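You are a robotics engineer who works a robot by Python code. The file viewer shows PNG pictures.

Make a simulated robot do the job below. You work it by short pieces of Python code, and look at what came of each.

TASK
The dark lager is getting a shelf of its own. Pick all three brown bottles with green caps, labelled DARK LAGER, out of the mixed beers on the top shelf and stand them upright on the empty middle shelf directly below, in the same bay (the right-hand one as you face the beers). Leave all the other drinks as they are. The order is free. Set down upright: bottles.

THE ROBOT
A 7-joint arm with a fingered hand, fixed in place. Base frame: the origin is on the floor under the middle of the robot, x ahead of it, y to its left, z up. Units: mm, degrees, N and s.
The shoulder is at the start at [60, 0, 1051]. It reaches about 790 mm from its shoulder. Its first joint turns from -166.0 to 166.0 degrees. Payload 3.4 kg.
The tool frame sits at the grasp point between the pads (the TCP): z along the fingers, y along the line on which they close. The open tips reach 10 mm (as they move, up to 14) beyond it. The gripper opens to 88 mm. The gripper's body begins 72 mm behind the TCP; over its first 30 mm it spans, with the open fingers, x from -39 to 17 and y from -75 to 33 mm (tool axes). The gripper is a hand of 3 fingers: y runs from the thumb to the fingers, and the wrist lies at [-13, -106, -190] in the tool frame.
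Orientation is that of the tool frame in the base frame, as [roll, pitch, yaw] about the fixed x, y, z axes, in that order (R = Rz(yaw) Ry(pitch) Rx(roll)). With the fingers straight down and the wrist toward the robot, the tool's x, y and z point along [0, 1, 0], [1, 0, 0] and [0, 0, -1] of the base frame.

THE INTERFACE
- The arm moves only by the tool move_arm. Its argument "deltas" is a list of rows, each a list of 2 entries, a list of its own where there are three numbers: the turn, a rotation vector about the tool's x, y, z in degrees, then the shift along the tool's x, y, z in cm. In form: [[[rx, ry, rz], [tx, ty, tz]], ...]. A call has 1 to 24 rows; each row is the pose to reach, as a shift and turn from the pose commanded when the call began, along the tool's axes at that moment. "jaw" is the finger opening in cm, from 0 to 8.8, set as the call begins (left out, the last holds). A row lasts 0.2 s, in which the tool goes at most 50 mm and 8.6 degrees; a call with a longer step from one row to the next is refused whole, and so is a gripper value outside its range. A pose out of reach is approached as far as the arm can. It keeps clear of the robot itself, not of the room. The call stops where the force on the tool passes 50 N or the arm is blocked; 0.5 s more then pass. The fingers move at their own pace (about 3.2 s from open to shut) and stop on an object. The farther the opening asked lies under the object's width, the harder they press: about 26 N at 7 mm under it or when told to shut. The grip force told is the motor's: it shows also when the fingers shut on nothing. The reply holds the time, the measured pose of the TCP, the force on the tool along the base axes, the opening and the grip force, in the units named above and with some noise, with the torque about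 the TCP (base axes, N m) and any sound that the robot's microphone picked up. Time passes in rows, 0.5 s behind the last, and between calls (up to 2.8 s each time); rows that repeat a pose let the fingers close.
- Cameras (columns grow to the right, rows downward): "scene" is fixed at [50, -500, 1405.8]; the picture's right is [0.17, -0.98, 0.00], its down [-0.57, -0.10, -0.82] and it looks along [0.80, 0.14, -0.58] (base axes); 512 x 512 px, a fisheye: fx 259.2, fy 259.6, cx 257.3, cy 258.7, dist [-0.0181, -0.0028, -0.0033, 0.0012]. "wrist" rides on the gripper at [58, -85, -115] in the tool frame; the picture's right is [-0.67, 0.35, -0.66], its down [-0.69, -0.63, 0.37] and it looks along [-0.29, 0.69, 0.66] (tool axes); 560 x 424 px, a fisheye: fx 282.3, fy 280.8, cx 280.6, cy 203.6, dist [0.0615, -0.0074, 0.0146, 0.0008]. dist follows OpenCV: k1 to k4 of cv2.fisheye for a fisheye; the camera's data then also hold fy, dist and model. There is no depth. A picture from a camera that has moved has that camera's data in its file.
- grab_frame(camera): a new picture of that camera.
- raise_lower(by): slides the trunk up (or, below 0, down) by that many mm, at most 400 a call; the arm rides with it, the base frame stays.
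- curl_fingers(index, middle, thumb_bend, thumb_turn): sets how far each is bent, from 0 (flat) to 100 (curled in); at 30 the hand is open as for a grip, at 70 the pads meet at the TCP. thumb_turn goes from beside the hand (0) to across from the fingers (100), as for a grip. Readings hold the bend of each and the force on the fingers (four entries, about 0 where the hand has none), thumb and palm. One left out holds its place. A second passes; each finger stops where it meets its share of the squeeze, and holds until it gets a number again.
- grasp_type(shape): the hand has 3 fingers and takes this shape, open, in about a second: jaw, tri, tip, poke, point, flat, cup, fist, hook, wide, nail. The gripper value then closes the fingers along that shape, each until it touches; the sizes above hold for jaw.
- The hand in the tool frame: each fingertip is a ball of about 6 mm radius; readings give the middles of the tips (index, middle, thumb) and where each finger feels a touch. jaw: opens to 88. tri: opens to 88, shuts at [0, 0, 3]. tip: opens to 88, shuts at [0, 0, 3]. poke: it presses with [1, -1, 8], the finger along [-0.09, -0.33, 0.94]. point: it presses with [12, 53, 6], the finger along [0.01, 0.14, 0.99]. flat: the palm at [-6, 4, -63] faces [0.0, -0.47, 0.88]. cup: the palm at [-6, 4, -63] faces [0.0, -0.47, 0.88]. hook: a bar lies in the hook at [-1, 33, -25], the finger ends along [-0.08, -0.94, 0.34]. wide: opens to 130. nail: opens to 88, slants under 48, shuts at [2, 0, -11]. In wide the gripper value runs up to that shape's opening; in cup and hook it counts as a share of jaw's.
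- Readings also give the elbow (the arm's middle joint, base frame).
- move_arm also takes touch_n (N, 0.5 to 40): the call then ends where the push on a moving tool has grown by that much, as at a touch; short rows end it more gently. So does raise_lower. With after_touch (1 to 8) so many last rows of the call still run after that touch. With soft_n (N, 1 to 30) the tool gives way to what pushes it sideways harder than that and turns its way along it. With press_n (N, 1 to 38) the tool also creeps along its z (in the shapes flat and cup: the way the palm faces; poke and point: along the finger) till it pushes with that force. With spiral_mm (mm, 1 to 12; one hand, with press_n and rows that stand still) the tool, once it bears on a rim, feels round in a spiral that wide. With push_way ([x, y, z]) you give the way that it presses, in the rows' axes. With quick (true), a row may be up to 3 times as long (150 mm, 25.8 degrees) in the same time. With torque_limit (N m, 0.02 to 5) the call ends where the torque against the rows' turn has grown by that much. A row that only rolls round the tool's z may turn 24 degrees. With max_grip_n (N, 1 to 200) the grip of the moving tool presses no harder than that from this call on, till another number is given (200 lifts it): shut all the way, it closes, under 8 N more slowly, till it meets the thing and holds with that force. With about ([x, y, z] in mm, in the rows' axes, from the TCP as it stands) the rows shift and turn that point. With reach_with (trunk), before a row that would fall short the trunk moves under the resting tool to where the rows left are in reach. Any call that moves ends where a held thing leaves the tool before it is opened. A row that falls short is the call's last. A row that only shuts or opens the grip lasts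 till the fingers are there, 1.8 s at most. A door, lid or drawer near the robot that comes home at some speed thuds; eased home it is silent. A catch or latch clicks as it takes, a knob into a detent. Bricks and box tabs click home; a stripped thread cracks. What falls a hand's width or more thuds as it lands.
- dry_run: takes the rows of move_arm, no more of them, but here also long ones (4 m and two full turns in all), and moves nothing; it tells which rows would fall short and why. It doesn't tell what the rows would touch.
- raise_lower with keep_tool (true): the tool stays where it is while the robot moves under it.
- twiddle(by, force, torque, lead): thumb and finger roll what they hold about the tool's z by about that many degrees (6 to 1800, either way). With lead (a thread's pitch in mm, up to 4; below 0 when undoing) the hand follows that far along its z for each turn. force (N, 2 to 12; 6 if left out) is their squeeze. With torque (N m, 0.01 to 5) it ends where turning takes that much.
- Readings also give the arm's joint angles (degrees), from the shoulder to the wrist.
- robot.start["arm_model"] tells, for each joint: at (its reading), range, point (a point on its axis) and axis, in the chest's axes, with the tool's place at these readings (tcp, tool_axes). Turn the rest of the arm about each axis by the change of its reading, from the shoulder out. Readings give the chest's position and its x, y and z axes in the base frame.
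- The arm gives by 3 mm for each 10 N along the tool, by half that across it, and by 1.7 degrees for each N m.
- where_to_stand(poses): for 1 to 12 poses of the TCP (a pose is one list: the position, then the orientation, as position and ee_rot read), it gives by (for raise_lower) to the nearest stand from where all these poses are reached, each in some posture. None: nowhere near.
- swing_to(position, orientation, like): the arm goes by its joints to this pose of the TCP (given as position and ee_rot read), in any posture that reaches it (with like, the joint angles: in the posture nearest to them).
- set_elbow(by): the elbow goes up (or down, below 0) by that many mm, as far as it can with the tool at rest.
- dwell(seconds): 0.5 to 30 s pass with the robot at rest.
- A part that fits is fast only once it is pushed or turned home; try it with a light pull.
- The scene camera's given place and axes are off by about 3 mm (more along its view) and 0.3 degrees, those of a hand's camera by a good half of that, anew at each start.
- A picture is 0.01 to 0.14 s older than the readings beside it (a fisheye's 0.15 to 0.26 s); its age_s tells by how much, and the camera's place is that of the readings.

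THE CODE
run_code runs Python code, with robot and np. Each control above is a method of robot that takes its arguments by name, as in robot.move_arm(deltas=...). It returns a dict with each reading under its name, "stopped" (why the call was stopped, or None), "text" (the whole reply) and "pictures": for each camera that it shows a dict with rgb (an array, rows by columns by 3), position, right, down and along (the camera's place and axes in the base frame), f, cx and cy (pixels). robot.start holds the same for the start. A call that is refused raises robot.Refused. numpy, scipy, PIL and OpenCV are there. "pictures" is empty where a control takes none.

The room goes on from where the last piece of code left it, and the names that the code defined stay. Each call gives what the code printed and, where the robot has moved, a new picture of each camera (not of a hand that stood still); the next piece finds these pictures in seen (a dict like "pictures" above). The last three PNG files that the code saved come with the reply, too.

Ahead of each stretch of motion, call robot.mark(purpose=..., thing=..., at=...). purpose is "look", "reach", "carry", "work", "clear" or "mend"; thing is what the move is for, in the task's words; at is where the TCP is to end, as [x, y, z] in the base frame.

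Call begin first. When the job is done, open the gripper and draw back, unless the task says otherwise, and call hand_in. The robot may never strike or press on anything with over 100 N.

Request:
begin()

```text
The code runs in /workdir/runs/start0.
t: 0.0
position: [296.0, 228.4, 1214.1]
ee_rot: [-179.9, 0.1, 89.9]
wrist_force: [0.6, 0.7, -0.5]
moment: [0.01, -0.01, -0.01]
opening: 87.8
gripper_force: 0.1
shape: jaw
bend: [30.0, 30.0, 30.0, 97.0]
finger forces: [0.0, 0.0, 0.1, 0.1, 0.0, 0.0]
fingertips: [[4.8, 48.8, 2.3], [-9.1, 49.3, 3.1], [-0.7, -50.2, 1.1]]
joint angles: [-47.5, -17.6, 8.0, 95.8, -27.8, 80.2, 55.2]
elbow: [25.1, -29.6, 1309.9]
trunk travel left (down, up): [-524.0, 66.0]
chest position: [-0.2, 0.9, 1050.8]
chest axes: [[1.0, -0.0002, 0.0008], [0.0002, 1.0, -0.0008], [-0.0008, 0.0008, 1.0]]
at 0 s; pictures: scene, wrist
```

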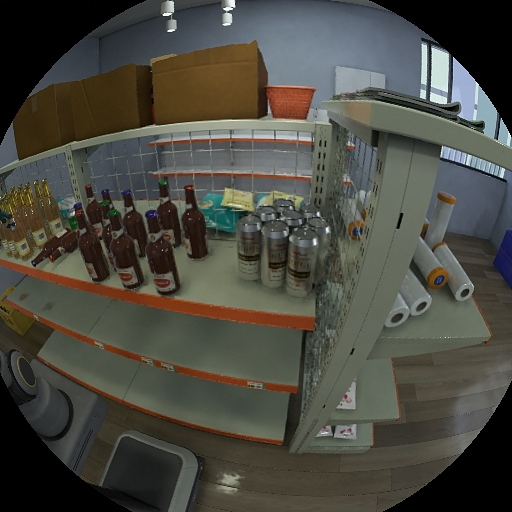

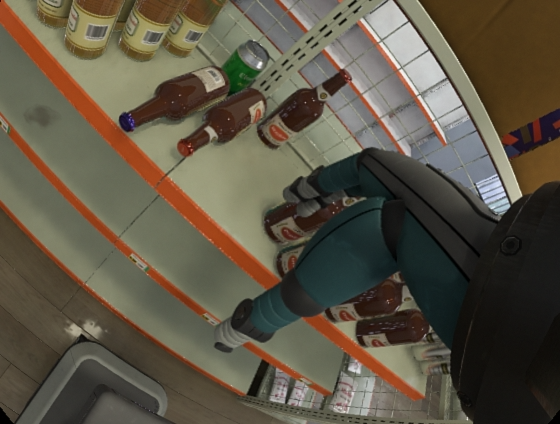

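```python
import cv2, json
from PIL import Image
s=robot.start
for k,v in s.items():
    if k not in('pictures','text'): print(k,v)
for c,p in s['pictures'].items():
    print(c,{k:v for k,v in p.items() if k!='rgb'})
def crop(p,box,scale,name):
    im=Image.fromarray(p['rgb'] if isinstance(p,dict) else p).crop(box)
    im=im.resize((int(im.width*scale),int(im.height*scale)),Image.LANCZOS); im.save(name)
crop(s['pictures']['scene'],(20,160,240,320),5,'a.png')
crop(s['pictures']['wrist'],(0,0,560,424),2,'b.png')
crop(s['pictures']['scene'],(0,0,512,512),2,'c.png')
```

```text
stopped None
t 0.0
position [296.0, 228.4, 1214.1]
ee_rot [-179.9, 0.1, 89.9]
wrist_force [0.6, 0.7, -0.5]
moment [0.01, -0.01, -0.01]
opening 87.8
gripper_force 0.1
shape jaw
bend [30.0, 30.0, 30.0, 97.0]
finger forces [0.0, 0.0, 0.1, 0.1, 0.0, 0.0]
fingertips [[4.8, 48.8, 2.3], [-9.1, 49.3, 3.1], [-0.7, -50.2, 1.1]]
joint angles [-47.5, -17.6, 8.0, 95.8, -27.8, 80.2, 55.2]
elbow [25.1, -29.6, 1309.9]
trunk travel left (down, up) [-524.0, 66.0]
chest position [-0.2, 0.9, 1050.8]
chest axes [[1.0, -0.0002, 0.0008], [0.0002, 1.0, -0.0008], [-0.0008, 0.0008, 1.0]]
arm_model {'at': [-47.54, -17.61, 8.02, 95.77, -27.83, 80.17, 55.18], 'range': [[-164.0, 164.0], [-84.0, 118.0], [-147.0, 147.0], [2.0, 147.0], [-164.0, 164.0], [-115.0, 115.0], [-172.0, 172.0]], 'point': [[60.7, -0.7, -153.2], [60.8, -0.8, 0.3], [44.9, -18.3, 74.8], [26.1, -32.0, 258.7], [75.9, 43.4, 312.4], [192.6, 214.3, 355.1], [234.7, 214.3, 299.2]], 'axis': [[-0.0008, 0.0008, -1.0], [-0.7377, 0.6751, 0.0011], [-0.2035, -0.2239, 0.9531], [-0.8203, 0.5705, -0.0411], [0.5523, 0.8087, 0.2024], [-0.656, 0.5714, -0.4931], [0.6012, 0.0006, -0.7991]], 'slides': [False, False, False, False, False, False, False], 'tcp': [298.3, 227.1, 165.3], 'tool_axes':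 [[0.0001, 1.0, 0.0008], [1.0, -0.0001, -0.0008], [-0.0008, 0.0008, -1.0]]}
scene {'position': array([  50. , -500. , 1405.8]), 'right': array([ 0.1725, -0.985 ,  0.    ]), 'down': array([-0.5699, -0.0998, -0.8156]), 'along': array([ 0.8034,  0.1407, -0.5786]), 'f': 259.2, 'cx': 257.3, 'cy': 258.7, 'fy': 259.6, 'dist': array([-0.0181, -0.0028, -0.0033,  0.0012]), 'model': 'fisheye', 'age_s': 0.239}
wrist {'position': array([ 211.4,  287.5, 1331.6]), 'right': array([ 0.3484, -0.6679,  0.6577]), 'down': array([-0.6283, -0.6871, -0.3648]), 'along': array([ 0.6955, -0.2862, -0.659 ]), 'f': 282.3, 'cx': 280.6, 'cy': 203.6, 'fy': 280.8, 'dist': array([ 0.0615, -0.0074,  0.0146,  0.0008]), 'model': 'fisheye', 'age_s': 0.228}
at 0 s; pictures: a.png, b.png, c.png
```

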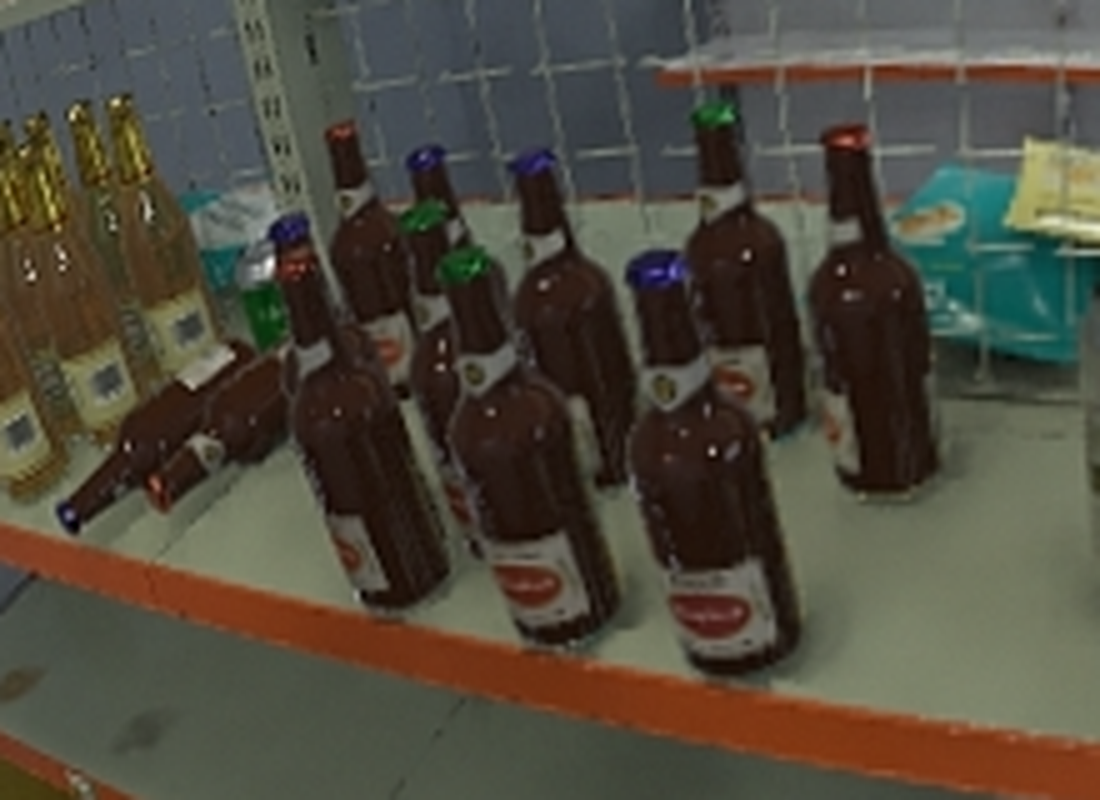

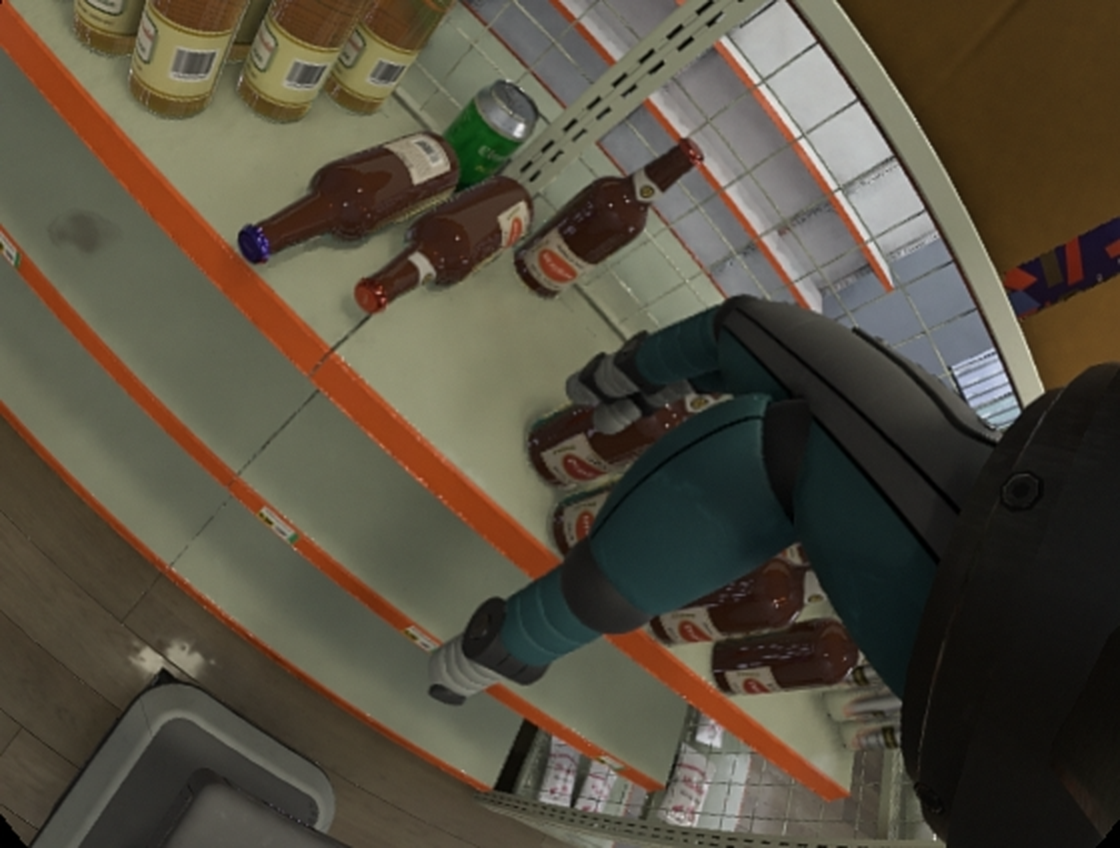

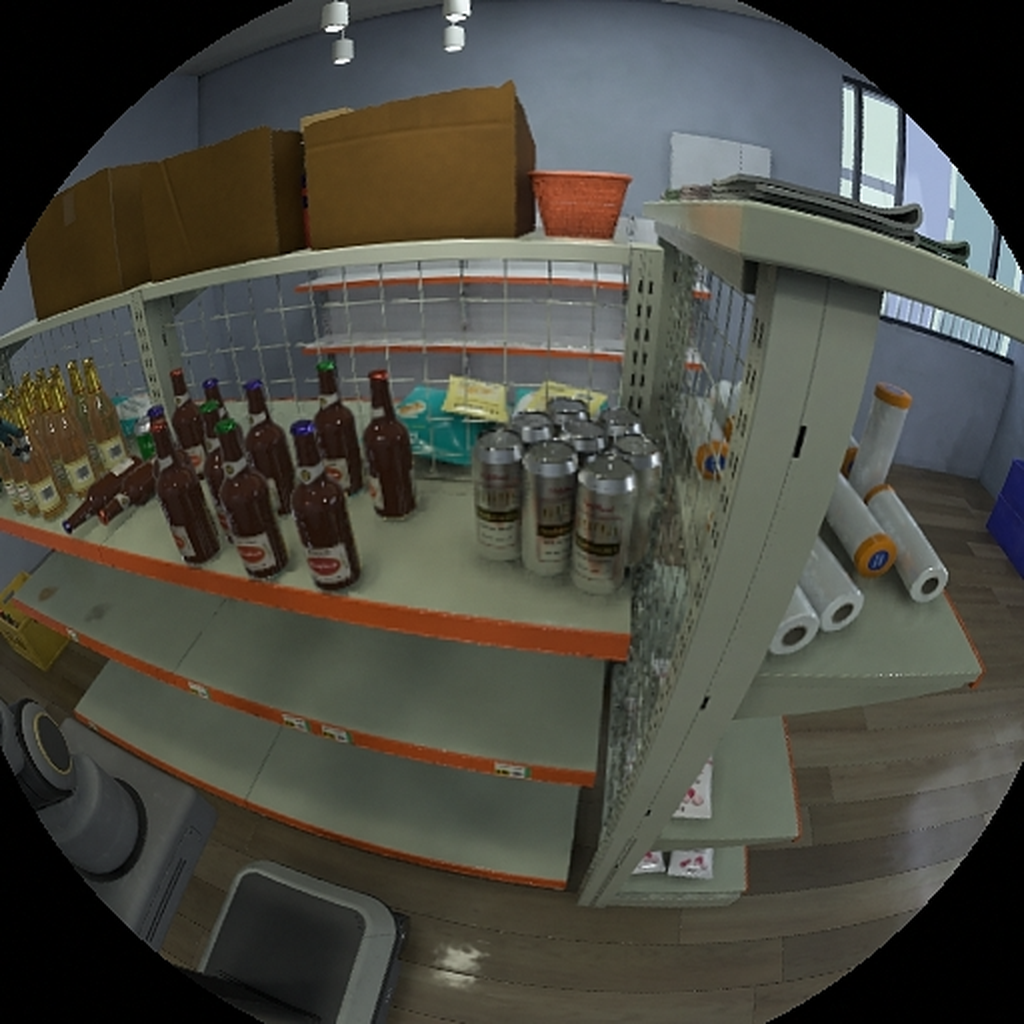

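```python
from scipy.spatial.transform import Rotation as Rot
from scipy.optimize import least_squares
np.set_printoptions(precision=1,suppress=True,linewidth=150)
def K(p): return np.array([[p['f'],0,p['cx']],[0,p['fy'],p['cy']],[0,0,1.]])
def RC(p): return np.array([p['right'],p['down'],p['along']]).T
def ray(p,u,v):
    x=(u-p['cx'])/p['f']; y=(v-p['cy'])/p['fy']; td=np.hypot(x,y); k=p['dist']; t=td
    for _ in range(30):
        f=t*(1+k[0]*t**2+k[1]*t**4+k[2]*t**6+k[3]*t**8)-td
        t-=f/(1+3*k[0]*t**2+5*k[1]*t**4+7*k[2]*t**6+9*k[3]*t**8)
    d=np.array([np.sin(t)*x/max(td,1e-9),np.sin(t)*y/max(td,1e-9),np.cos(t)])
    d=RC(p)@d
    return np.array(p['position'],float),d/np.linalg.norm(d)
def proj(p,P):
    P=np.asarray(P,float); q=(P-p['position'])@RC(p)
    r=np.hypot(q[...,0],q[...,1]); t=np.arctan2(r,q[...,2]); k=p['dist']
    td=t*(1+k[0]*t**2+k[1]*t**4+k[2]*t**6+k[3]*t**8)
    return np.stack([p['cx']+p['f']*td*q[...,0]/np.maximum(r,1e-9),p['cy']+p['fy']*td*q[...,1]/np.maximum(r,1e-9)],-1)
def tri(*obs):
    A=np.zeros((3,3));b=np.zeros(3)
    for p,u,v in obs:
        o,d=ray(p,u,v);M=np.eye(3)-np.outer(d,d);A+=M;b+=M@o
    X=np.linalg.solve(A,b)
    return X,[np.round(proj(p,X)-[u,v],1) for p,u,v in obs]
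def onplane(p,u,v,ax,val):
    o,d=ray(p,u,v);return o+d*(val-o[ax])/d[ax]
def getpic(cam):
    r=robot.grab_frame(camera=cam)
    return r['pictures'][cam]
def avg(cam,n=8):
    ps=[getpic(cam) for _ in range(n)]
    p=dict(ps[-1]); p['rgb']=np.mean([q['rgb'].astype(float) for q in ps],0).round().astype(np.uint8)
    for k in('position','right','down','along'): p[k]=np.mean([q[k] for q in ps],0)
    return p
S0=avg('scene');W0=avg('wrist')
def gcrop(p,box,scale,name,step=10,pts=None,gamma=0.75,lines=None):
    im=(p['rgb'] if isinstance(p,dict) else p)[box[1]:box[3],box[0]:box[2]]
    im=(255*(im/255.)**gamma).astype(np.uint8)
    im=cv2.resize(im,None,fx=scale,fy=scale,interpolation=cv2.INTER_CUBIC)
    T=lambda u,v:(int(round((u-box[0]+.5)*scale-.5)),int(round((v-box[1]+.5)*scale-.5)))
    for u in range(-(-box[0]//step)*step,box[2],step):
        x=T(u,0)[0];cv2.line(im,(x,0),(x,8),(255,255,0),1);cv2.putText(im,str(u),(x-12,20),0,.38,(255,255,0),1)
    for v in range(-(-box[1]//step)*step,box[3],step):
        y=T(0,v)[1];cv2.line(im,(0,y),(8,y),(255,255,0),1);cv2.putText(im,str(v),(10,y+4),0,.38,(255,255,0),1)
    if pts is not None:
        for q in pts: cv2.circle(im,T(*q),2,(0,255,255),-1)
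    if lines is not None:
        for L in lines:
            cv2.polylines(im,[np.array([T(*q) for q in L],np.int32)],False,(0,255,255),1)
    Image.fromarray(im).save(name)
gcrop(S0,(60,170,220,305),7,'a.png')
gcrop(S0,(0,220,180,420),5,'b.png')
gcrop(W0,(90,30,380,300),4,'c.png',20)
```

```text
at 0 s; pictures: a.png, b.png, c.png
```

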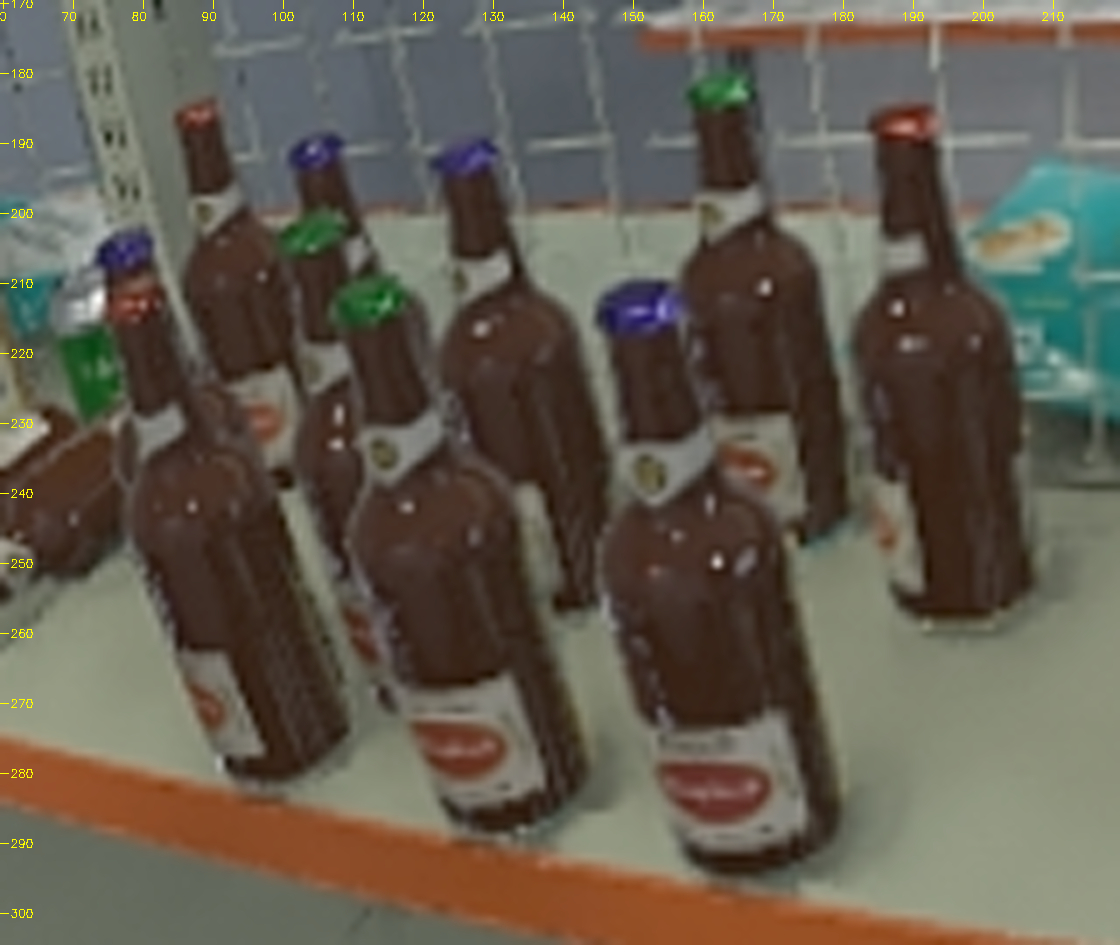

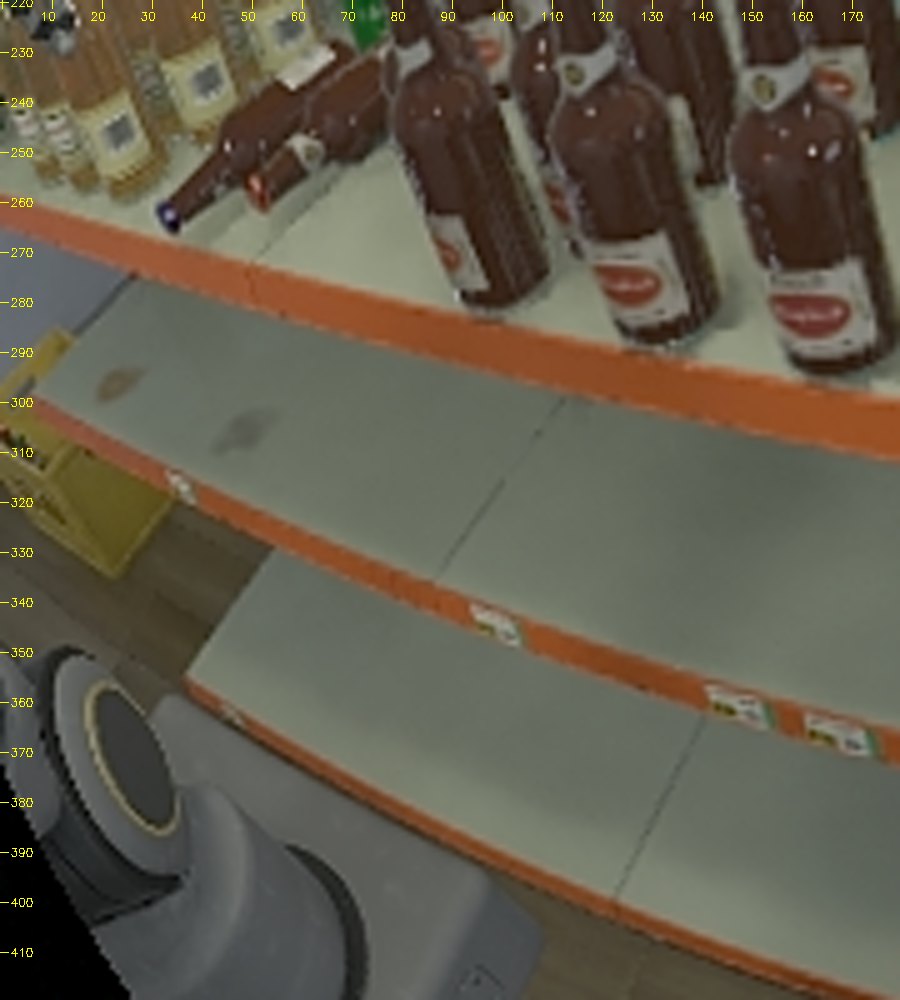

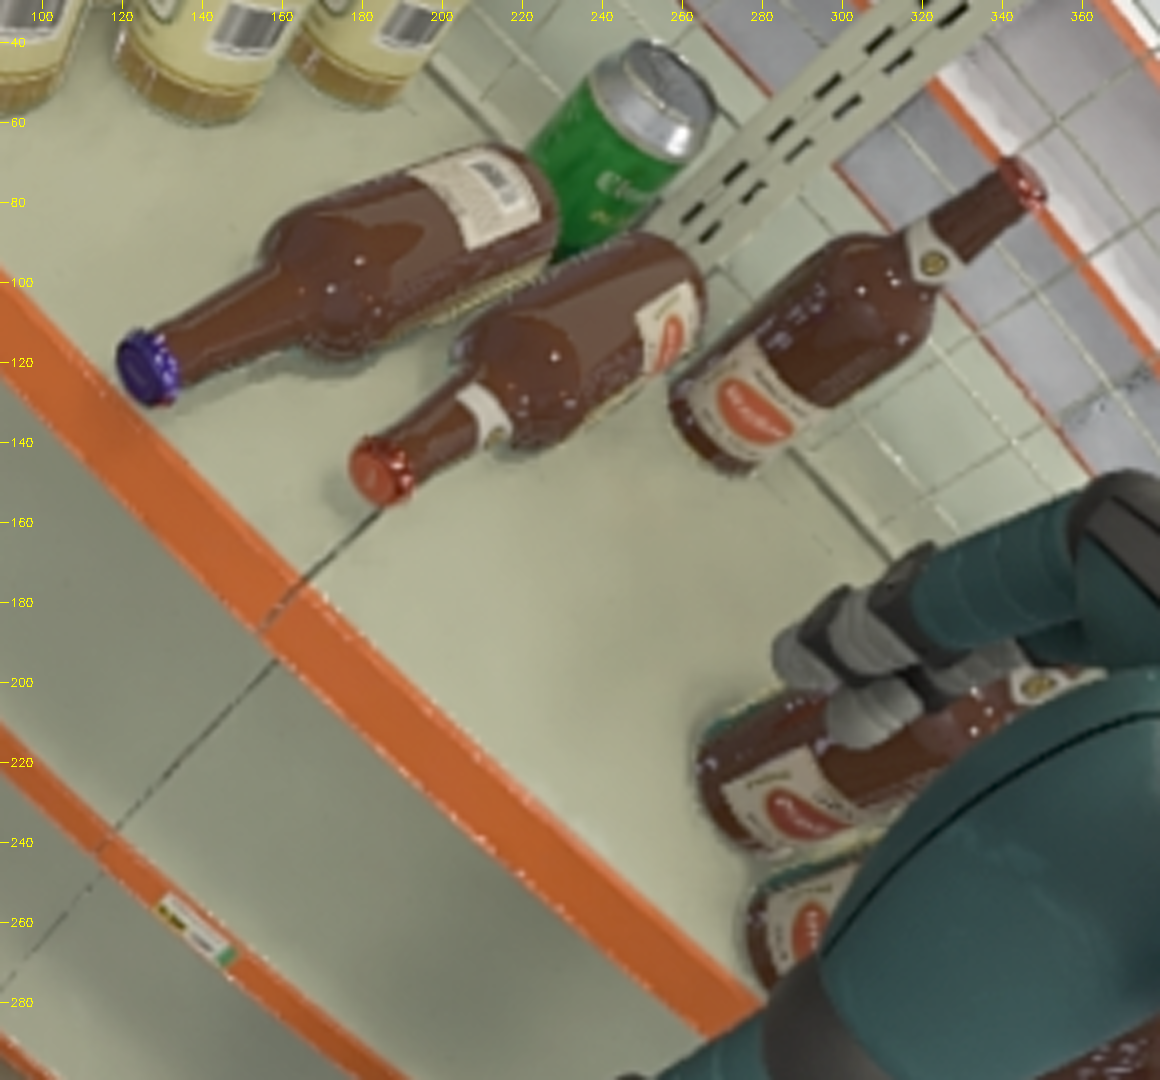

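```python
for n,a,b in [('red back cap',(87.7,185.6),(345.5,75)),('blue lying',(33.5,263),(126,122)),('red lying',(51.5,258),(184,147)),
 ('seam top',(50.2,272),(164,176.5)),('seam top low',(51.5,281),(157,193)),('seam mid',(86.5,335.8),(118,237.5)),('tag',(98.5,344.5),(138.5,262)),('stain',(48,306),(40,115.5)),
 ('seam low',(122,400),(86,284)),('corner top',(314,318),(425,393)),('corner mid',(297.5,386),(330,392)),('corner low',(283,441),(247,392))]:
    print(n,tri((S0,*a),(W0,*b)))
gcrop(W0,(230,260,450,424),5,'a.png',10)
gcrop(S0,(200,280,340,460),6,'b.png')
gcrop(S0,(0,90,360,220),3,'c.png',20)
```

```text
red back cap (array([ 706.1,  236.3, 1184.6]), [array([-0.1, -1. ]), array([-1.6,  1.4])])
blue lying (array([452. , 410.2, 996.8]), [array([ 0.2, -0.6]), array([-1.4,  1.1])])
red lying (array([495.9, 327.3, 998.2]), [array([ 0.1, -0.5]), array([-0.9,  0.8])])
seam top (array([457.7, 317.4, 963.4]), [array([ 0. , -0.1]), array([-0.1,  0.1])])
seam top low (array([441.7, 308.4, 938.1]), [array([ 0.2, -0.4]), array([-0.8,  0.6])])
seam mid (array([458.3, 317.8, 615. ]), [array([ 0.1, -0.2]), array([-0.3,  0.3])])
tag (array([446.8, 238.2, 605. ]), [array([ 0.3, -0.7]), array([-1. ,  0.8])])
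stain (array([537.5, 712.1, 612.3]), [array([ 0.2, -0.4]), array([-0.9,  0.6])])
seam low (array([387.6, 311.9, 124.8]), [array([ 0.5, -0.8]), array([-1.1,  1. ])])
corner top (array([ 462.3, -561.6,  967. ]), [array([ 0.6, -3.1]), array([-1.8,  1.7])])
corner mid (array([ 460.6, -564.5,  608. ]), [array([ 0.1, -0.3]), array([-0.1,  0.2])])
corner low (array([ 396.3, -567.6,  110.8]), [array([ 0.6, -1.8]), array([-1.3,  1.6])])
at 0 s; pictures: a.png, b.png, c.png
```

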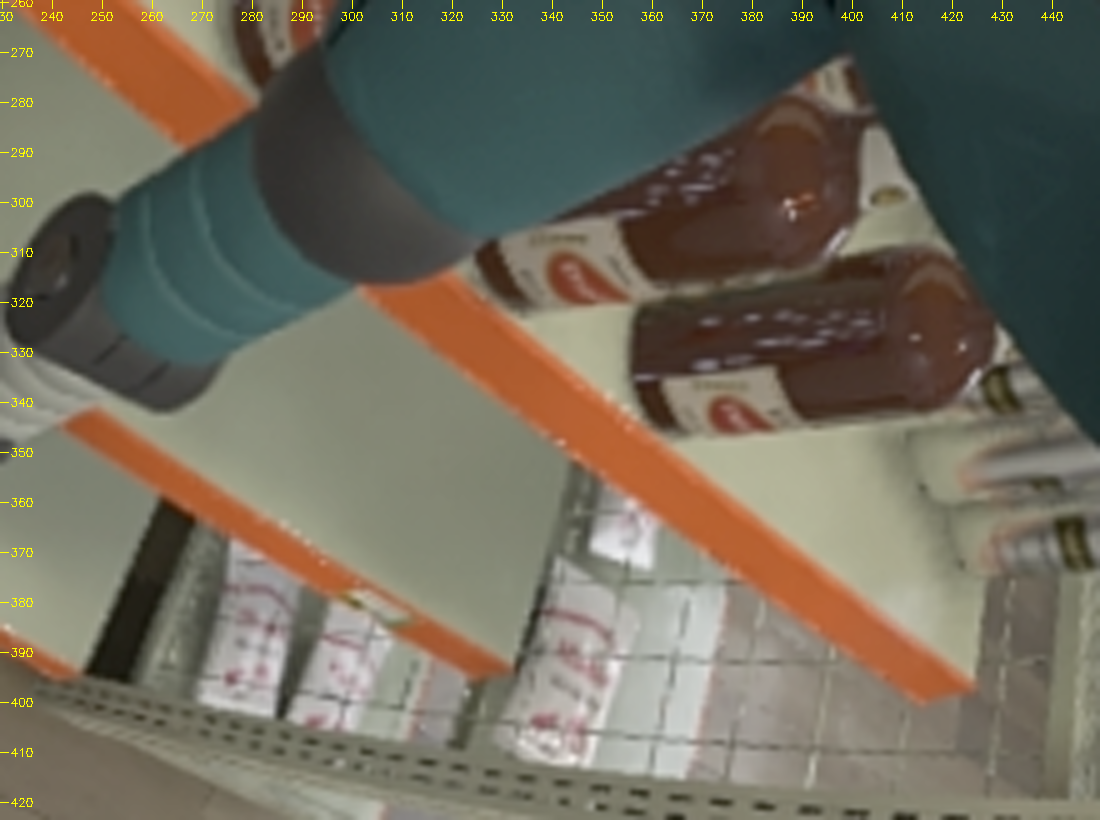

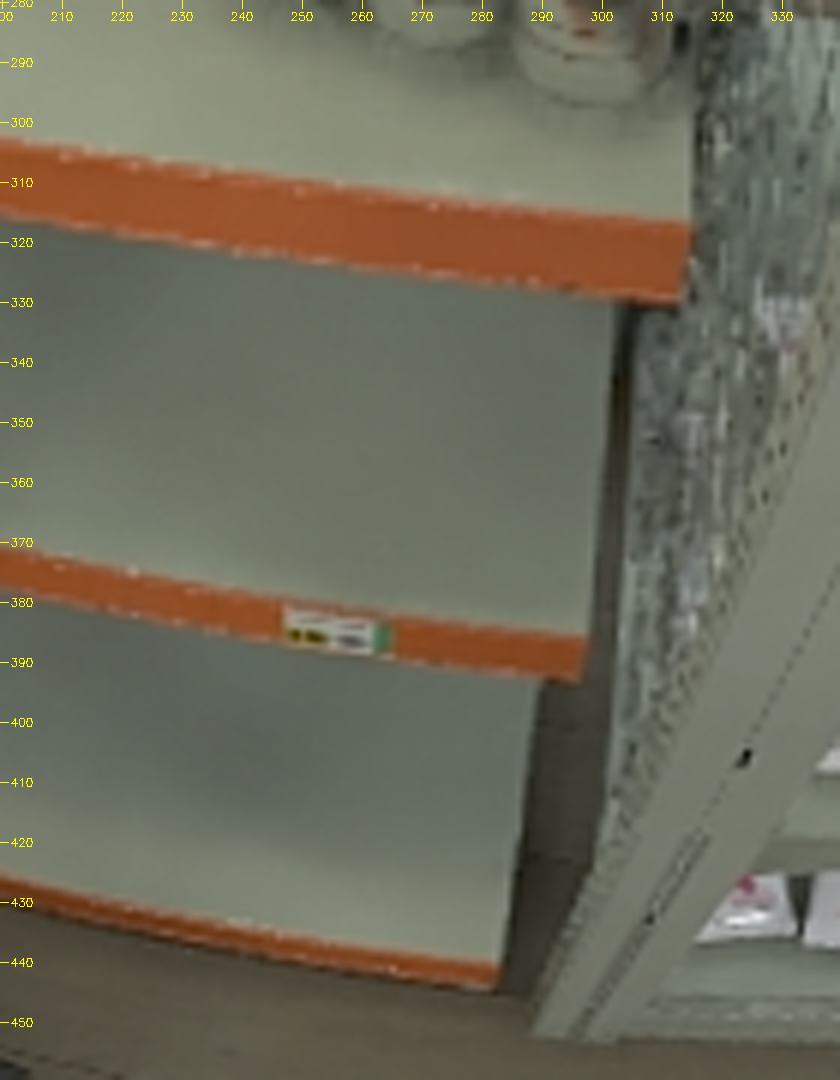

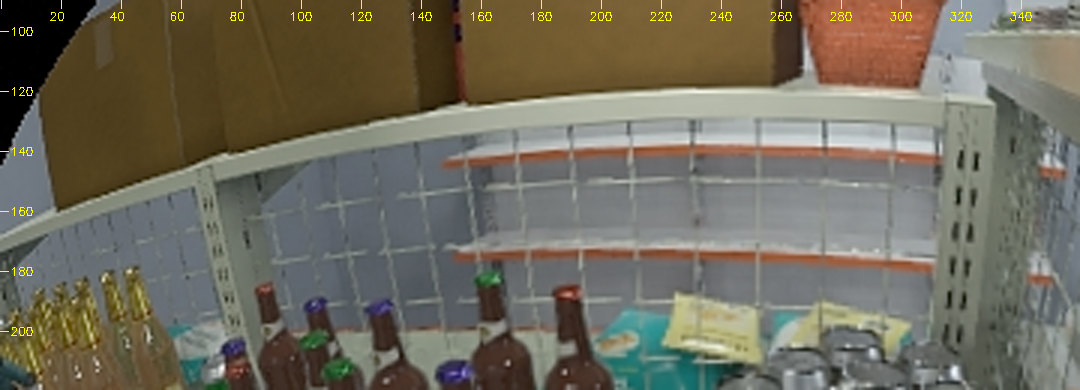

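```python
caps={'R_back':(87.7,185.6),'B_b1':(104.6,190.8),'B_b2':(126,191.8),'G3':(162.3,182.3),'R_right':(188.8,187),'B_left':(77.3,205),'R_front':(78.7,212.5),'G2':(104.2,202.8),'G1':(112.3,212.3),'B_front':(151,213.3)}
for z in (1180,1187,1194):
    print(z,{k:onplane(S0,*v,2,z)[:2].round().tolist() for k,v in caps.items()})
prof=[(0,29),(5,32.5),(60,32.5),(125,32.5),(138,30),(150,22),(160,16.5),(190,14),(215,12.5),(219,14),(226,13.5)]
def outline(p,xy,z0,prof=prof):
    c=np.array([xy[0],xy[1],0.]);d=c[:2]-p['position'][:2];d/=np.linalg.norm(d);n=np.array([-d[1],d[0],0])
    L=[proj(p,np.array([c+s*r*n+[0,0,z0+h] for h,r in prof])) for s in(1,-1)]
    a=np.linspace(0,2*np.pi,30)
    for h,r in (prof[0],prof[-1]):
        L.append(proj(p,c+np.stack([r*np.cos(a),r*np.sin(a),0*a+z0+h],1)))
    return L
B={k:onplane(S0,*v,2,1186)[:2] for k,v in caps.items()}
gcrop(S0,(60,170,220,305),7,'a.png',lines=sum([outline(S0,b,963) for b in B.values()],[]))
gcrop(W0,(230,50,460,360),4,'b.png',20,lines=sum([outline(W0,b,963) for b in B.values()],[]))
print('back',onplane(S0,212,238,2,963),onplane(W0,300,155,2,963),onplane(W0,205,53,2,963))
print(tri((S0,71,143),(W0,400,3)))
for u,v in [(200,121),(200,129),(300,121),(300,130),(100,138),(100,144)]: print(onplane(S0,u,v,0,770))
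for u,v in [(455,60),(447,66),(500,140),(490,145)]: print(onplane(W0,u,v,0,770))
```

```text
1180 {'R_back': [708.0, 239.0], 'B_b1': [643.0, 91.0], 'B_b2': [627.0, -13.0], 'G3': [701.0, -99.0], 'R_right': [660.0, -206.0], 'B_left': [540.0, 121.0], 'R_front': [491.0, 63.0], 'G2': [551.0, 12.0], 'G1': [494.0, -66.0], 'B_front': [493.0, -184.0]}
1187 {'R_back': [687.0, 216.0], 'B_b1': [625.0, 73.0], 'B_b2': [609.0, -28.0], 'G3': [681.0, -111.0], 'R_right': [641.0, -215.0], 'B_left': [525.0, 102.0], 'R_front': [478.0, 46.0], 'G2': [535.0, -4.0], 'G1': [480.0, -80.0], 'B_front': [480.0, -194.0]}
1194 {'R_back': [667.0, 193.0], 'B_b1': [607.0, 54.0], 'B_b2': [592.0, -43.0], 'G3': [661.0, -124.0], 'R_right': [622.0, -224.0], 'B_left': [510.0, 83.0], 'R_front': [464.0, 28.0], 'G2': [520.0, -20.0], 'G1': [466.0, -93.0], 'B_front': [466.0, -204.0]}
back [ 757.2 -220.9  963. ] [767.7 145.  963. ] [770.1 473.4 963. ]
(array([ 702.1,  278.3, 1343.3]), [array([0.5, 2.4]), array([ 4.7, -4. ])])
[ 770.  -207.5 1349. ]
[ 770.  -206.2 1324.6]
[ 770.  -489.2 1349.7]
[ 770.  -490.2 1324.2]
[ 770.   188.7 1338.9]
[ 770.   193.3 1316.6]
[ 770.   138.1 1357.4]
[ 770.   136.3 1339.1]
[ 770.   -52.4 1362.5]
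[ 770.   -52.7 1339.3]
at 0 s; pictures: a.png, b.png
```

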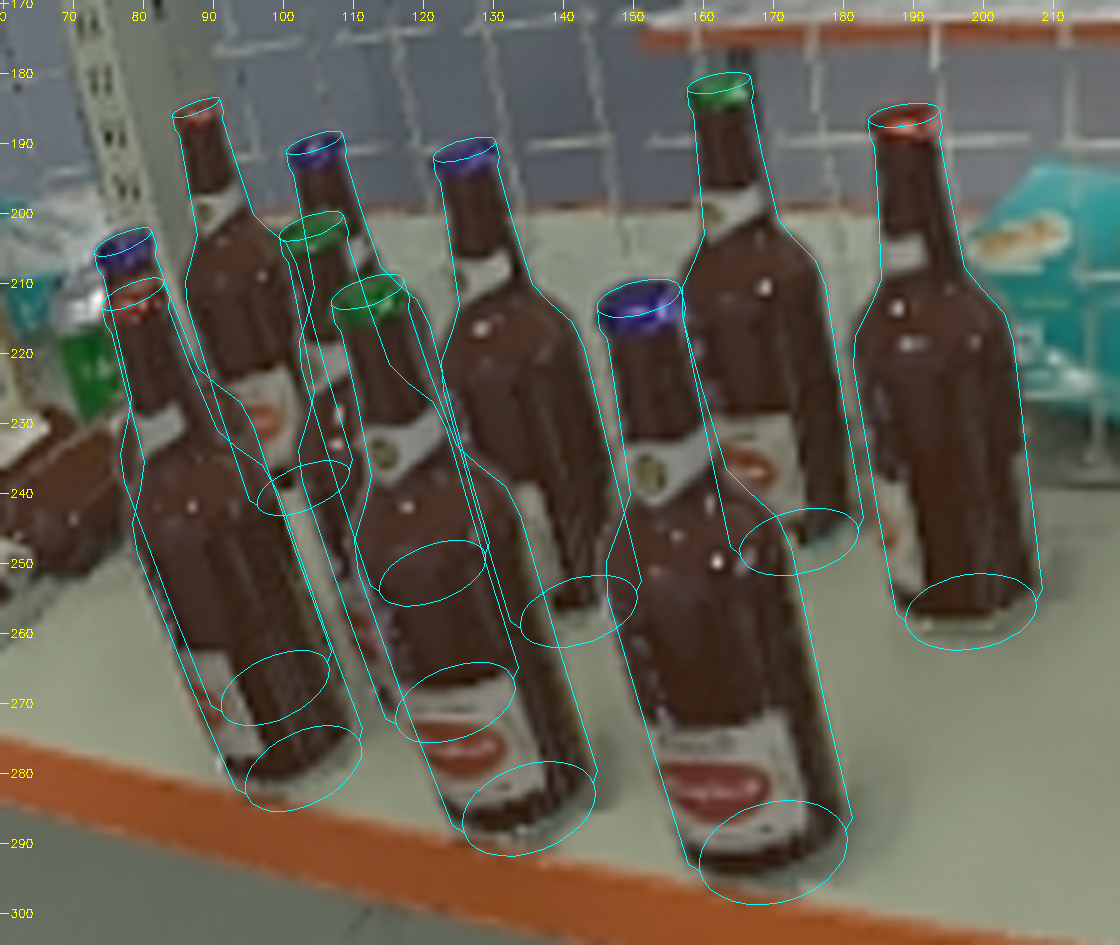

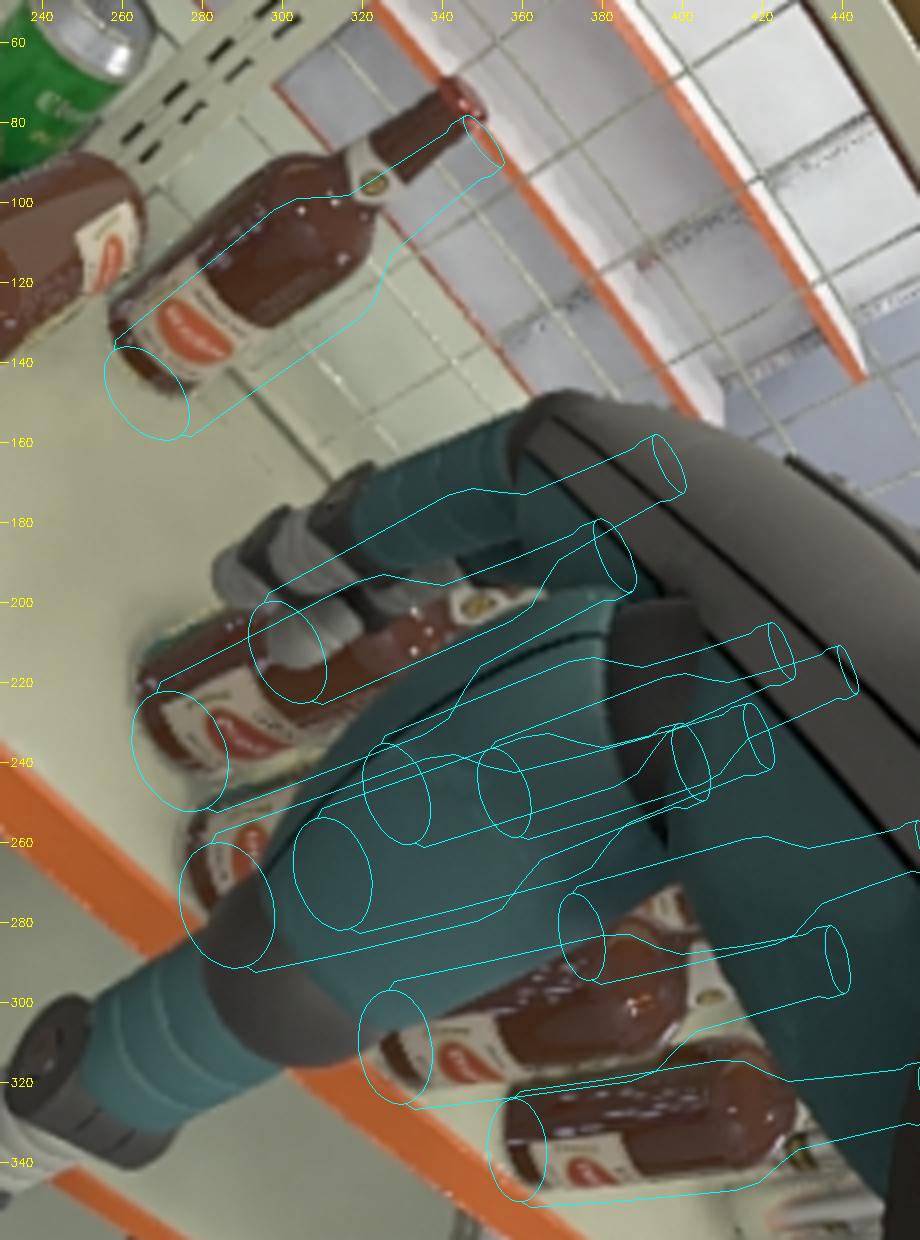

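```python
prof=[(0,27),(5,31),(60,31),(125,31),(136,29),(148,21),(155,16),(185,13.5),(210,12),(214,13.5),(220,13)]
B={k:onplane(S0,*v,2,1179)[:2] for k,v in caps.items()}
print(B)
gcrop(S0,(60,170,220,305),7,'a.png',lines=sum([outline(S0,b,963,prof) for b in B.values()],[]))
gcrop(W0,(230,50,460,360),4,'b.png',20,lines=sum([outline(W0,b,963,prof) for b in B.values()],[]))
import matplotlib; matplotlib.use('Agg')
import matplotlib.pyplot as plt
fig,ax=plt.subplots(figsize=(9,6))
for k,b in B.items():
    ax.add_patch(plt.Circle((-b[1],b[0]),31,fill=False));ax.add_patch(plt.Circle((-b[1],b[0]),13,color=k[0].lower()));ax.text(-b[1],b[0]+15,k)
ax.axhline(455);ax.axhline(765);ax.set_xlim(-320,320);ax.set_ylim(400,800);ax.set_aspect(1);ax.grid();fig.savefig('c.png')
```

```text
{'R_back': array([710.7, 242.5]), 'B_b1': array([646. ,  93.6]), 'B_b2': array([629.9, -10.5]), 'G3': array([704.1, -97.1]), 'R_right': array([ 662.9, -204.4]), 'B_left': array([542.2, 124. ]), 'R_front': array([493.4,  65.7]), 'G2': array([552.9,  13.8]), 'G1': array([495.7, -64.5]), 'B_front': array([ 495.3, -182.8])}
Traceback (most recent call last):
  File "code5", line 7, in <module>
    import matplotlib; matplotlib.use('Agg')
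    ^^^^^^^^^^^^^^^^^
ModuleNotFoundError: No module named 'matplotlib'
at 0 s; pictures: a.png, b.png
```

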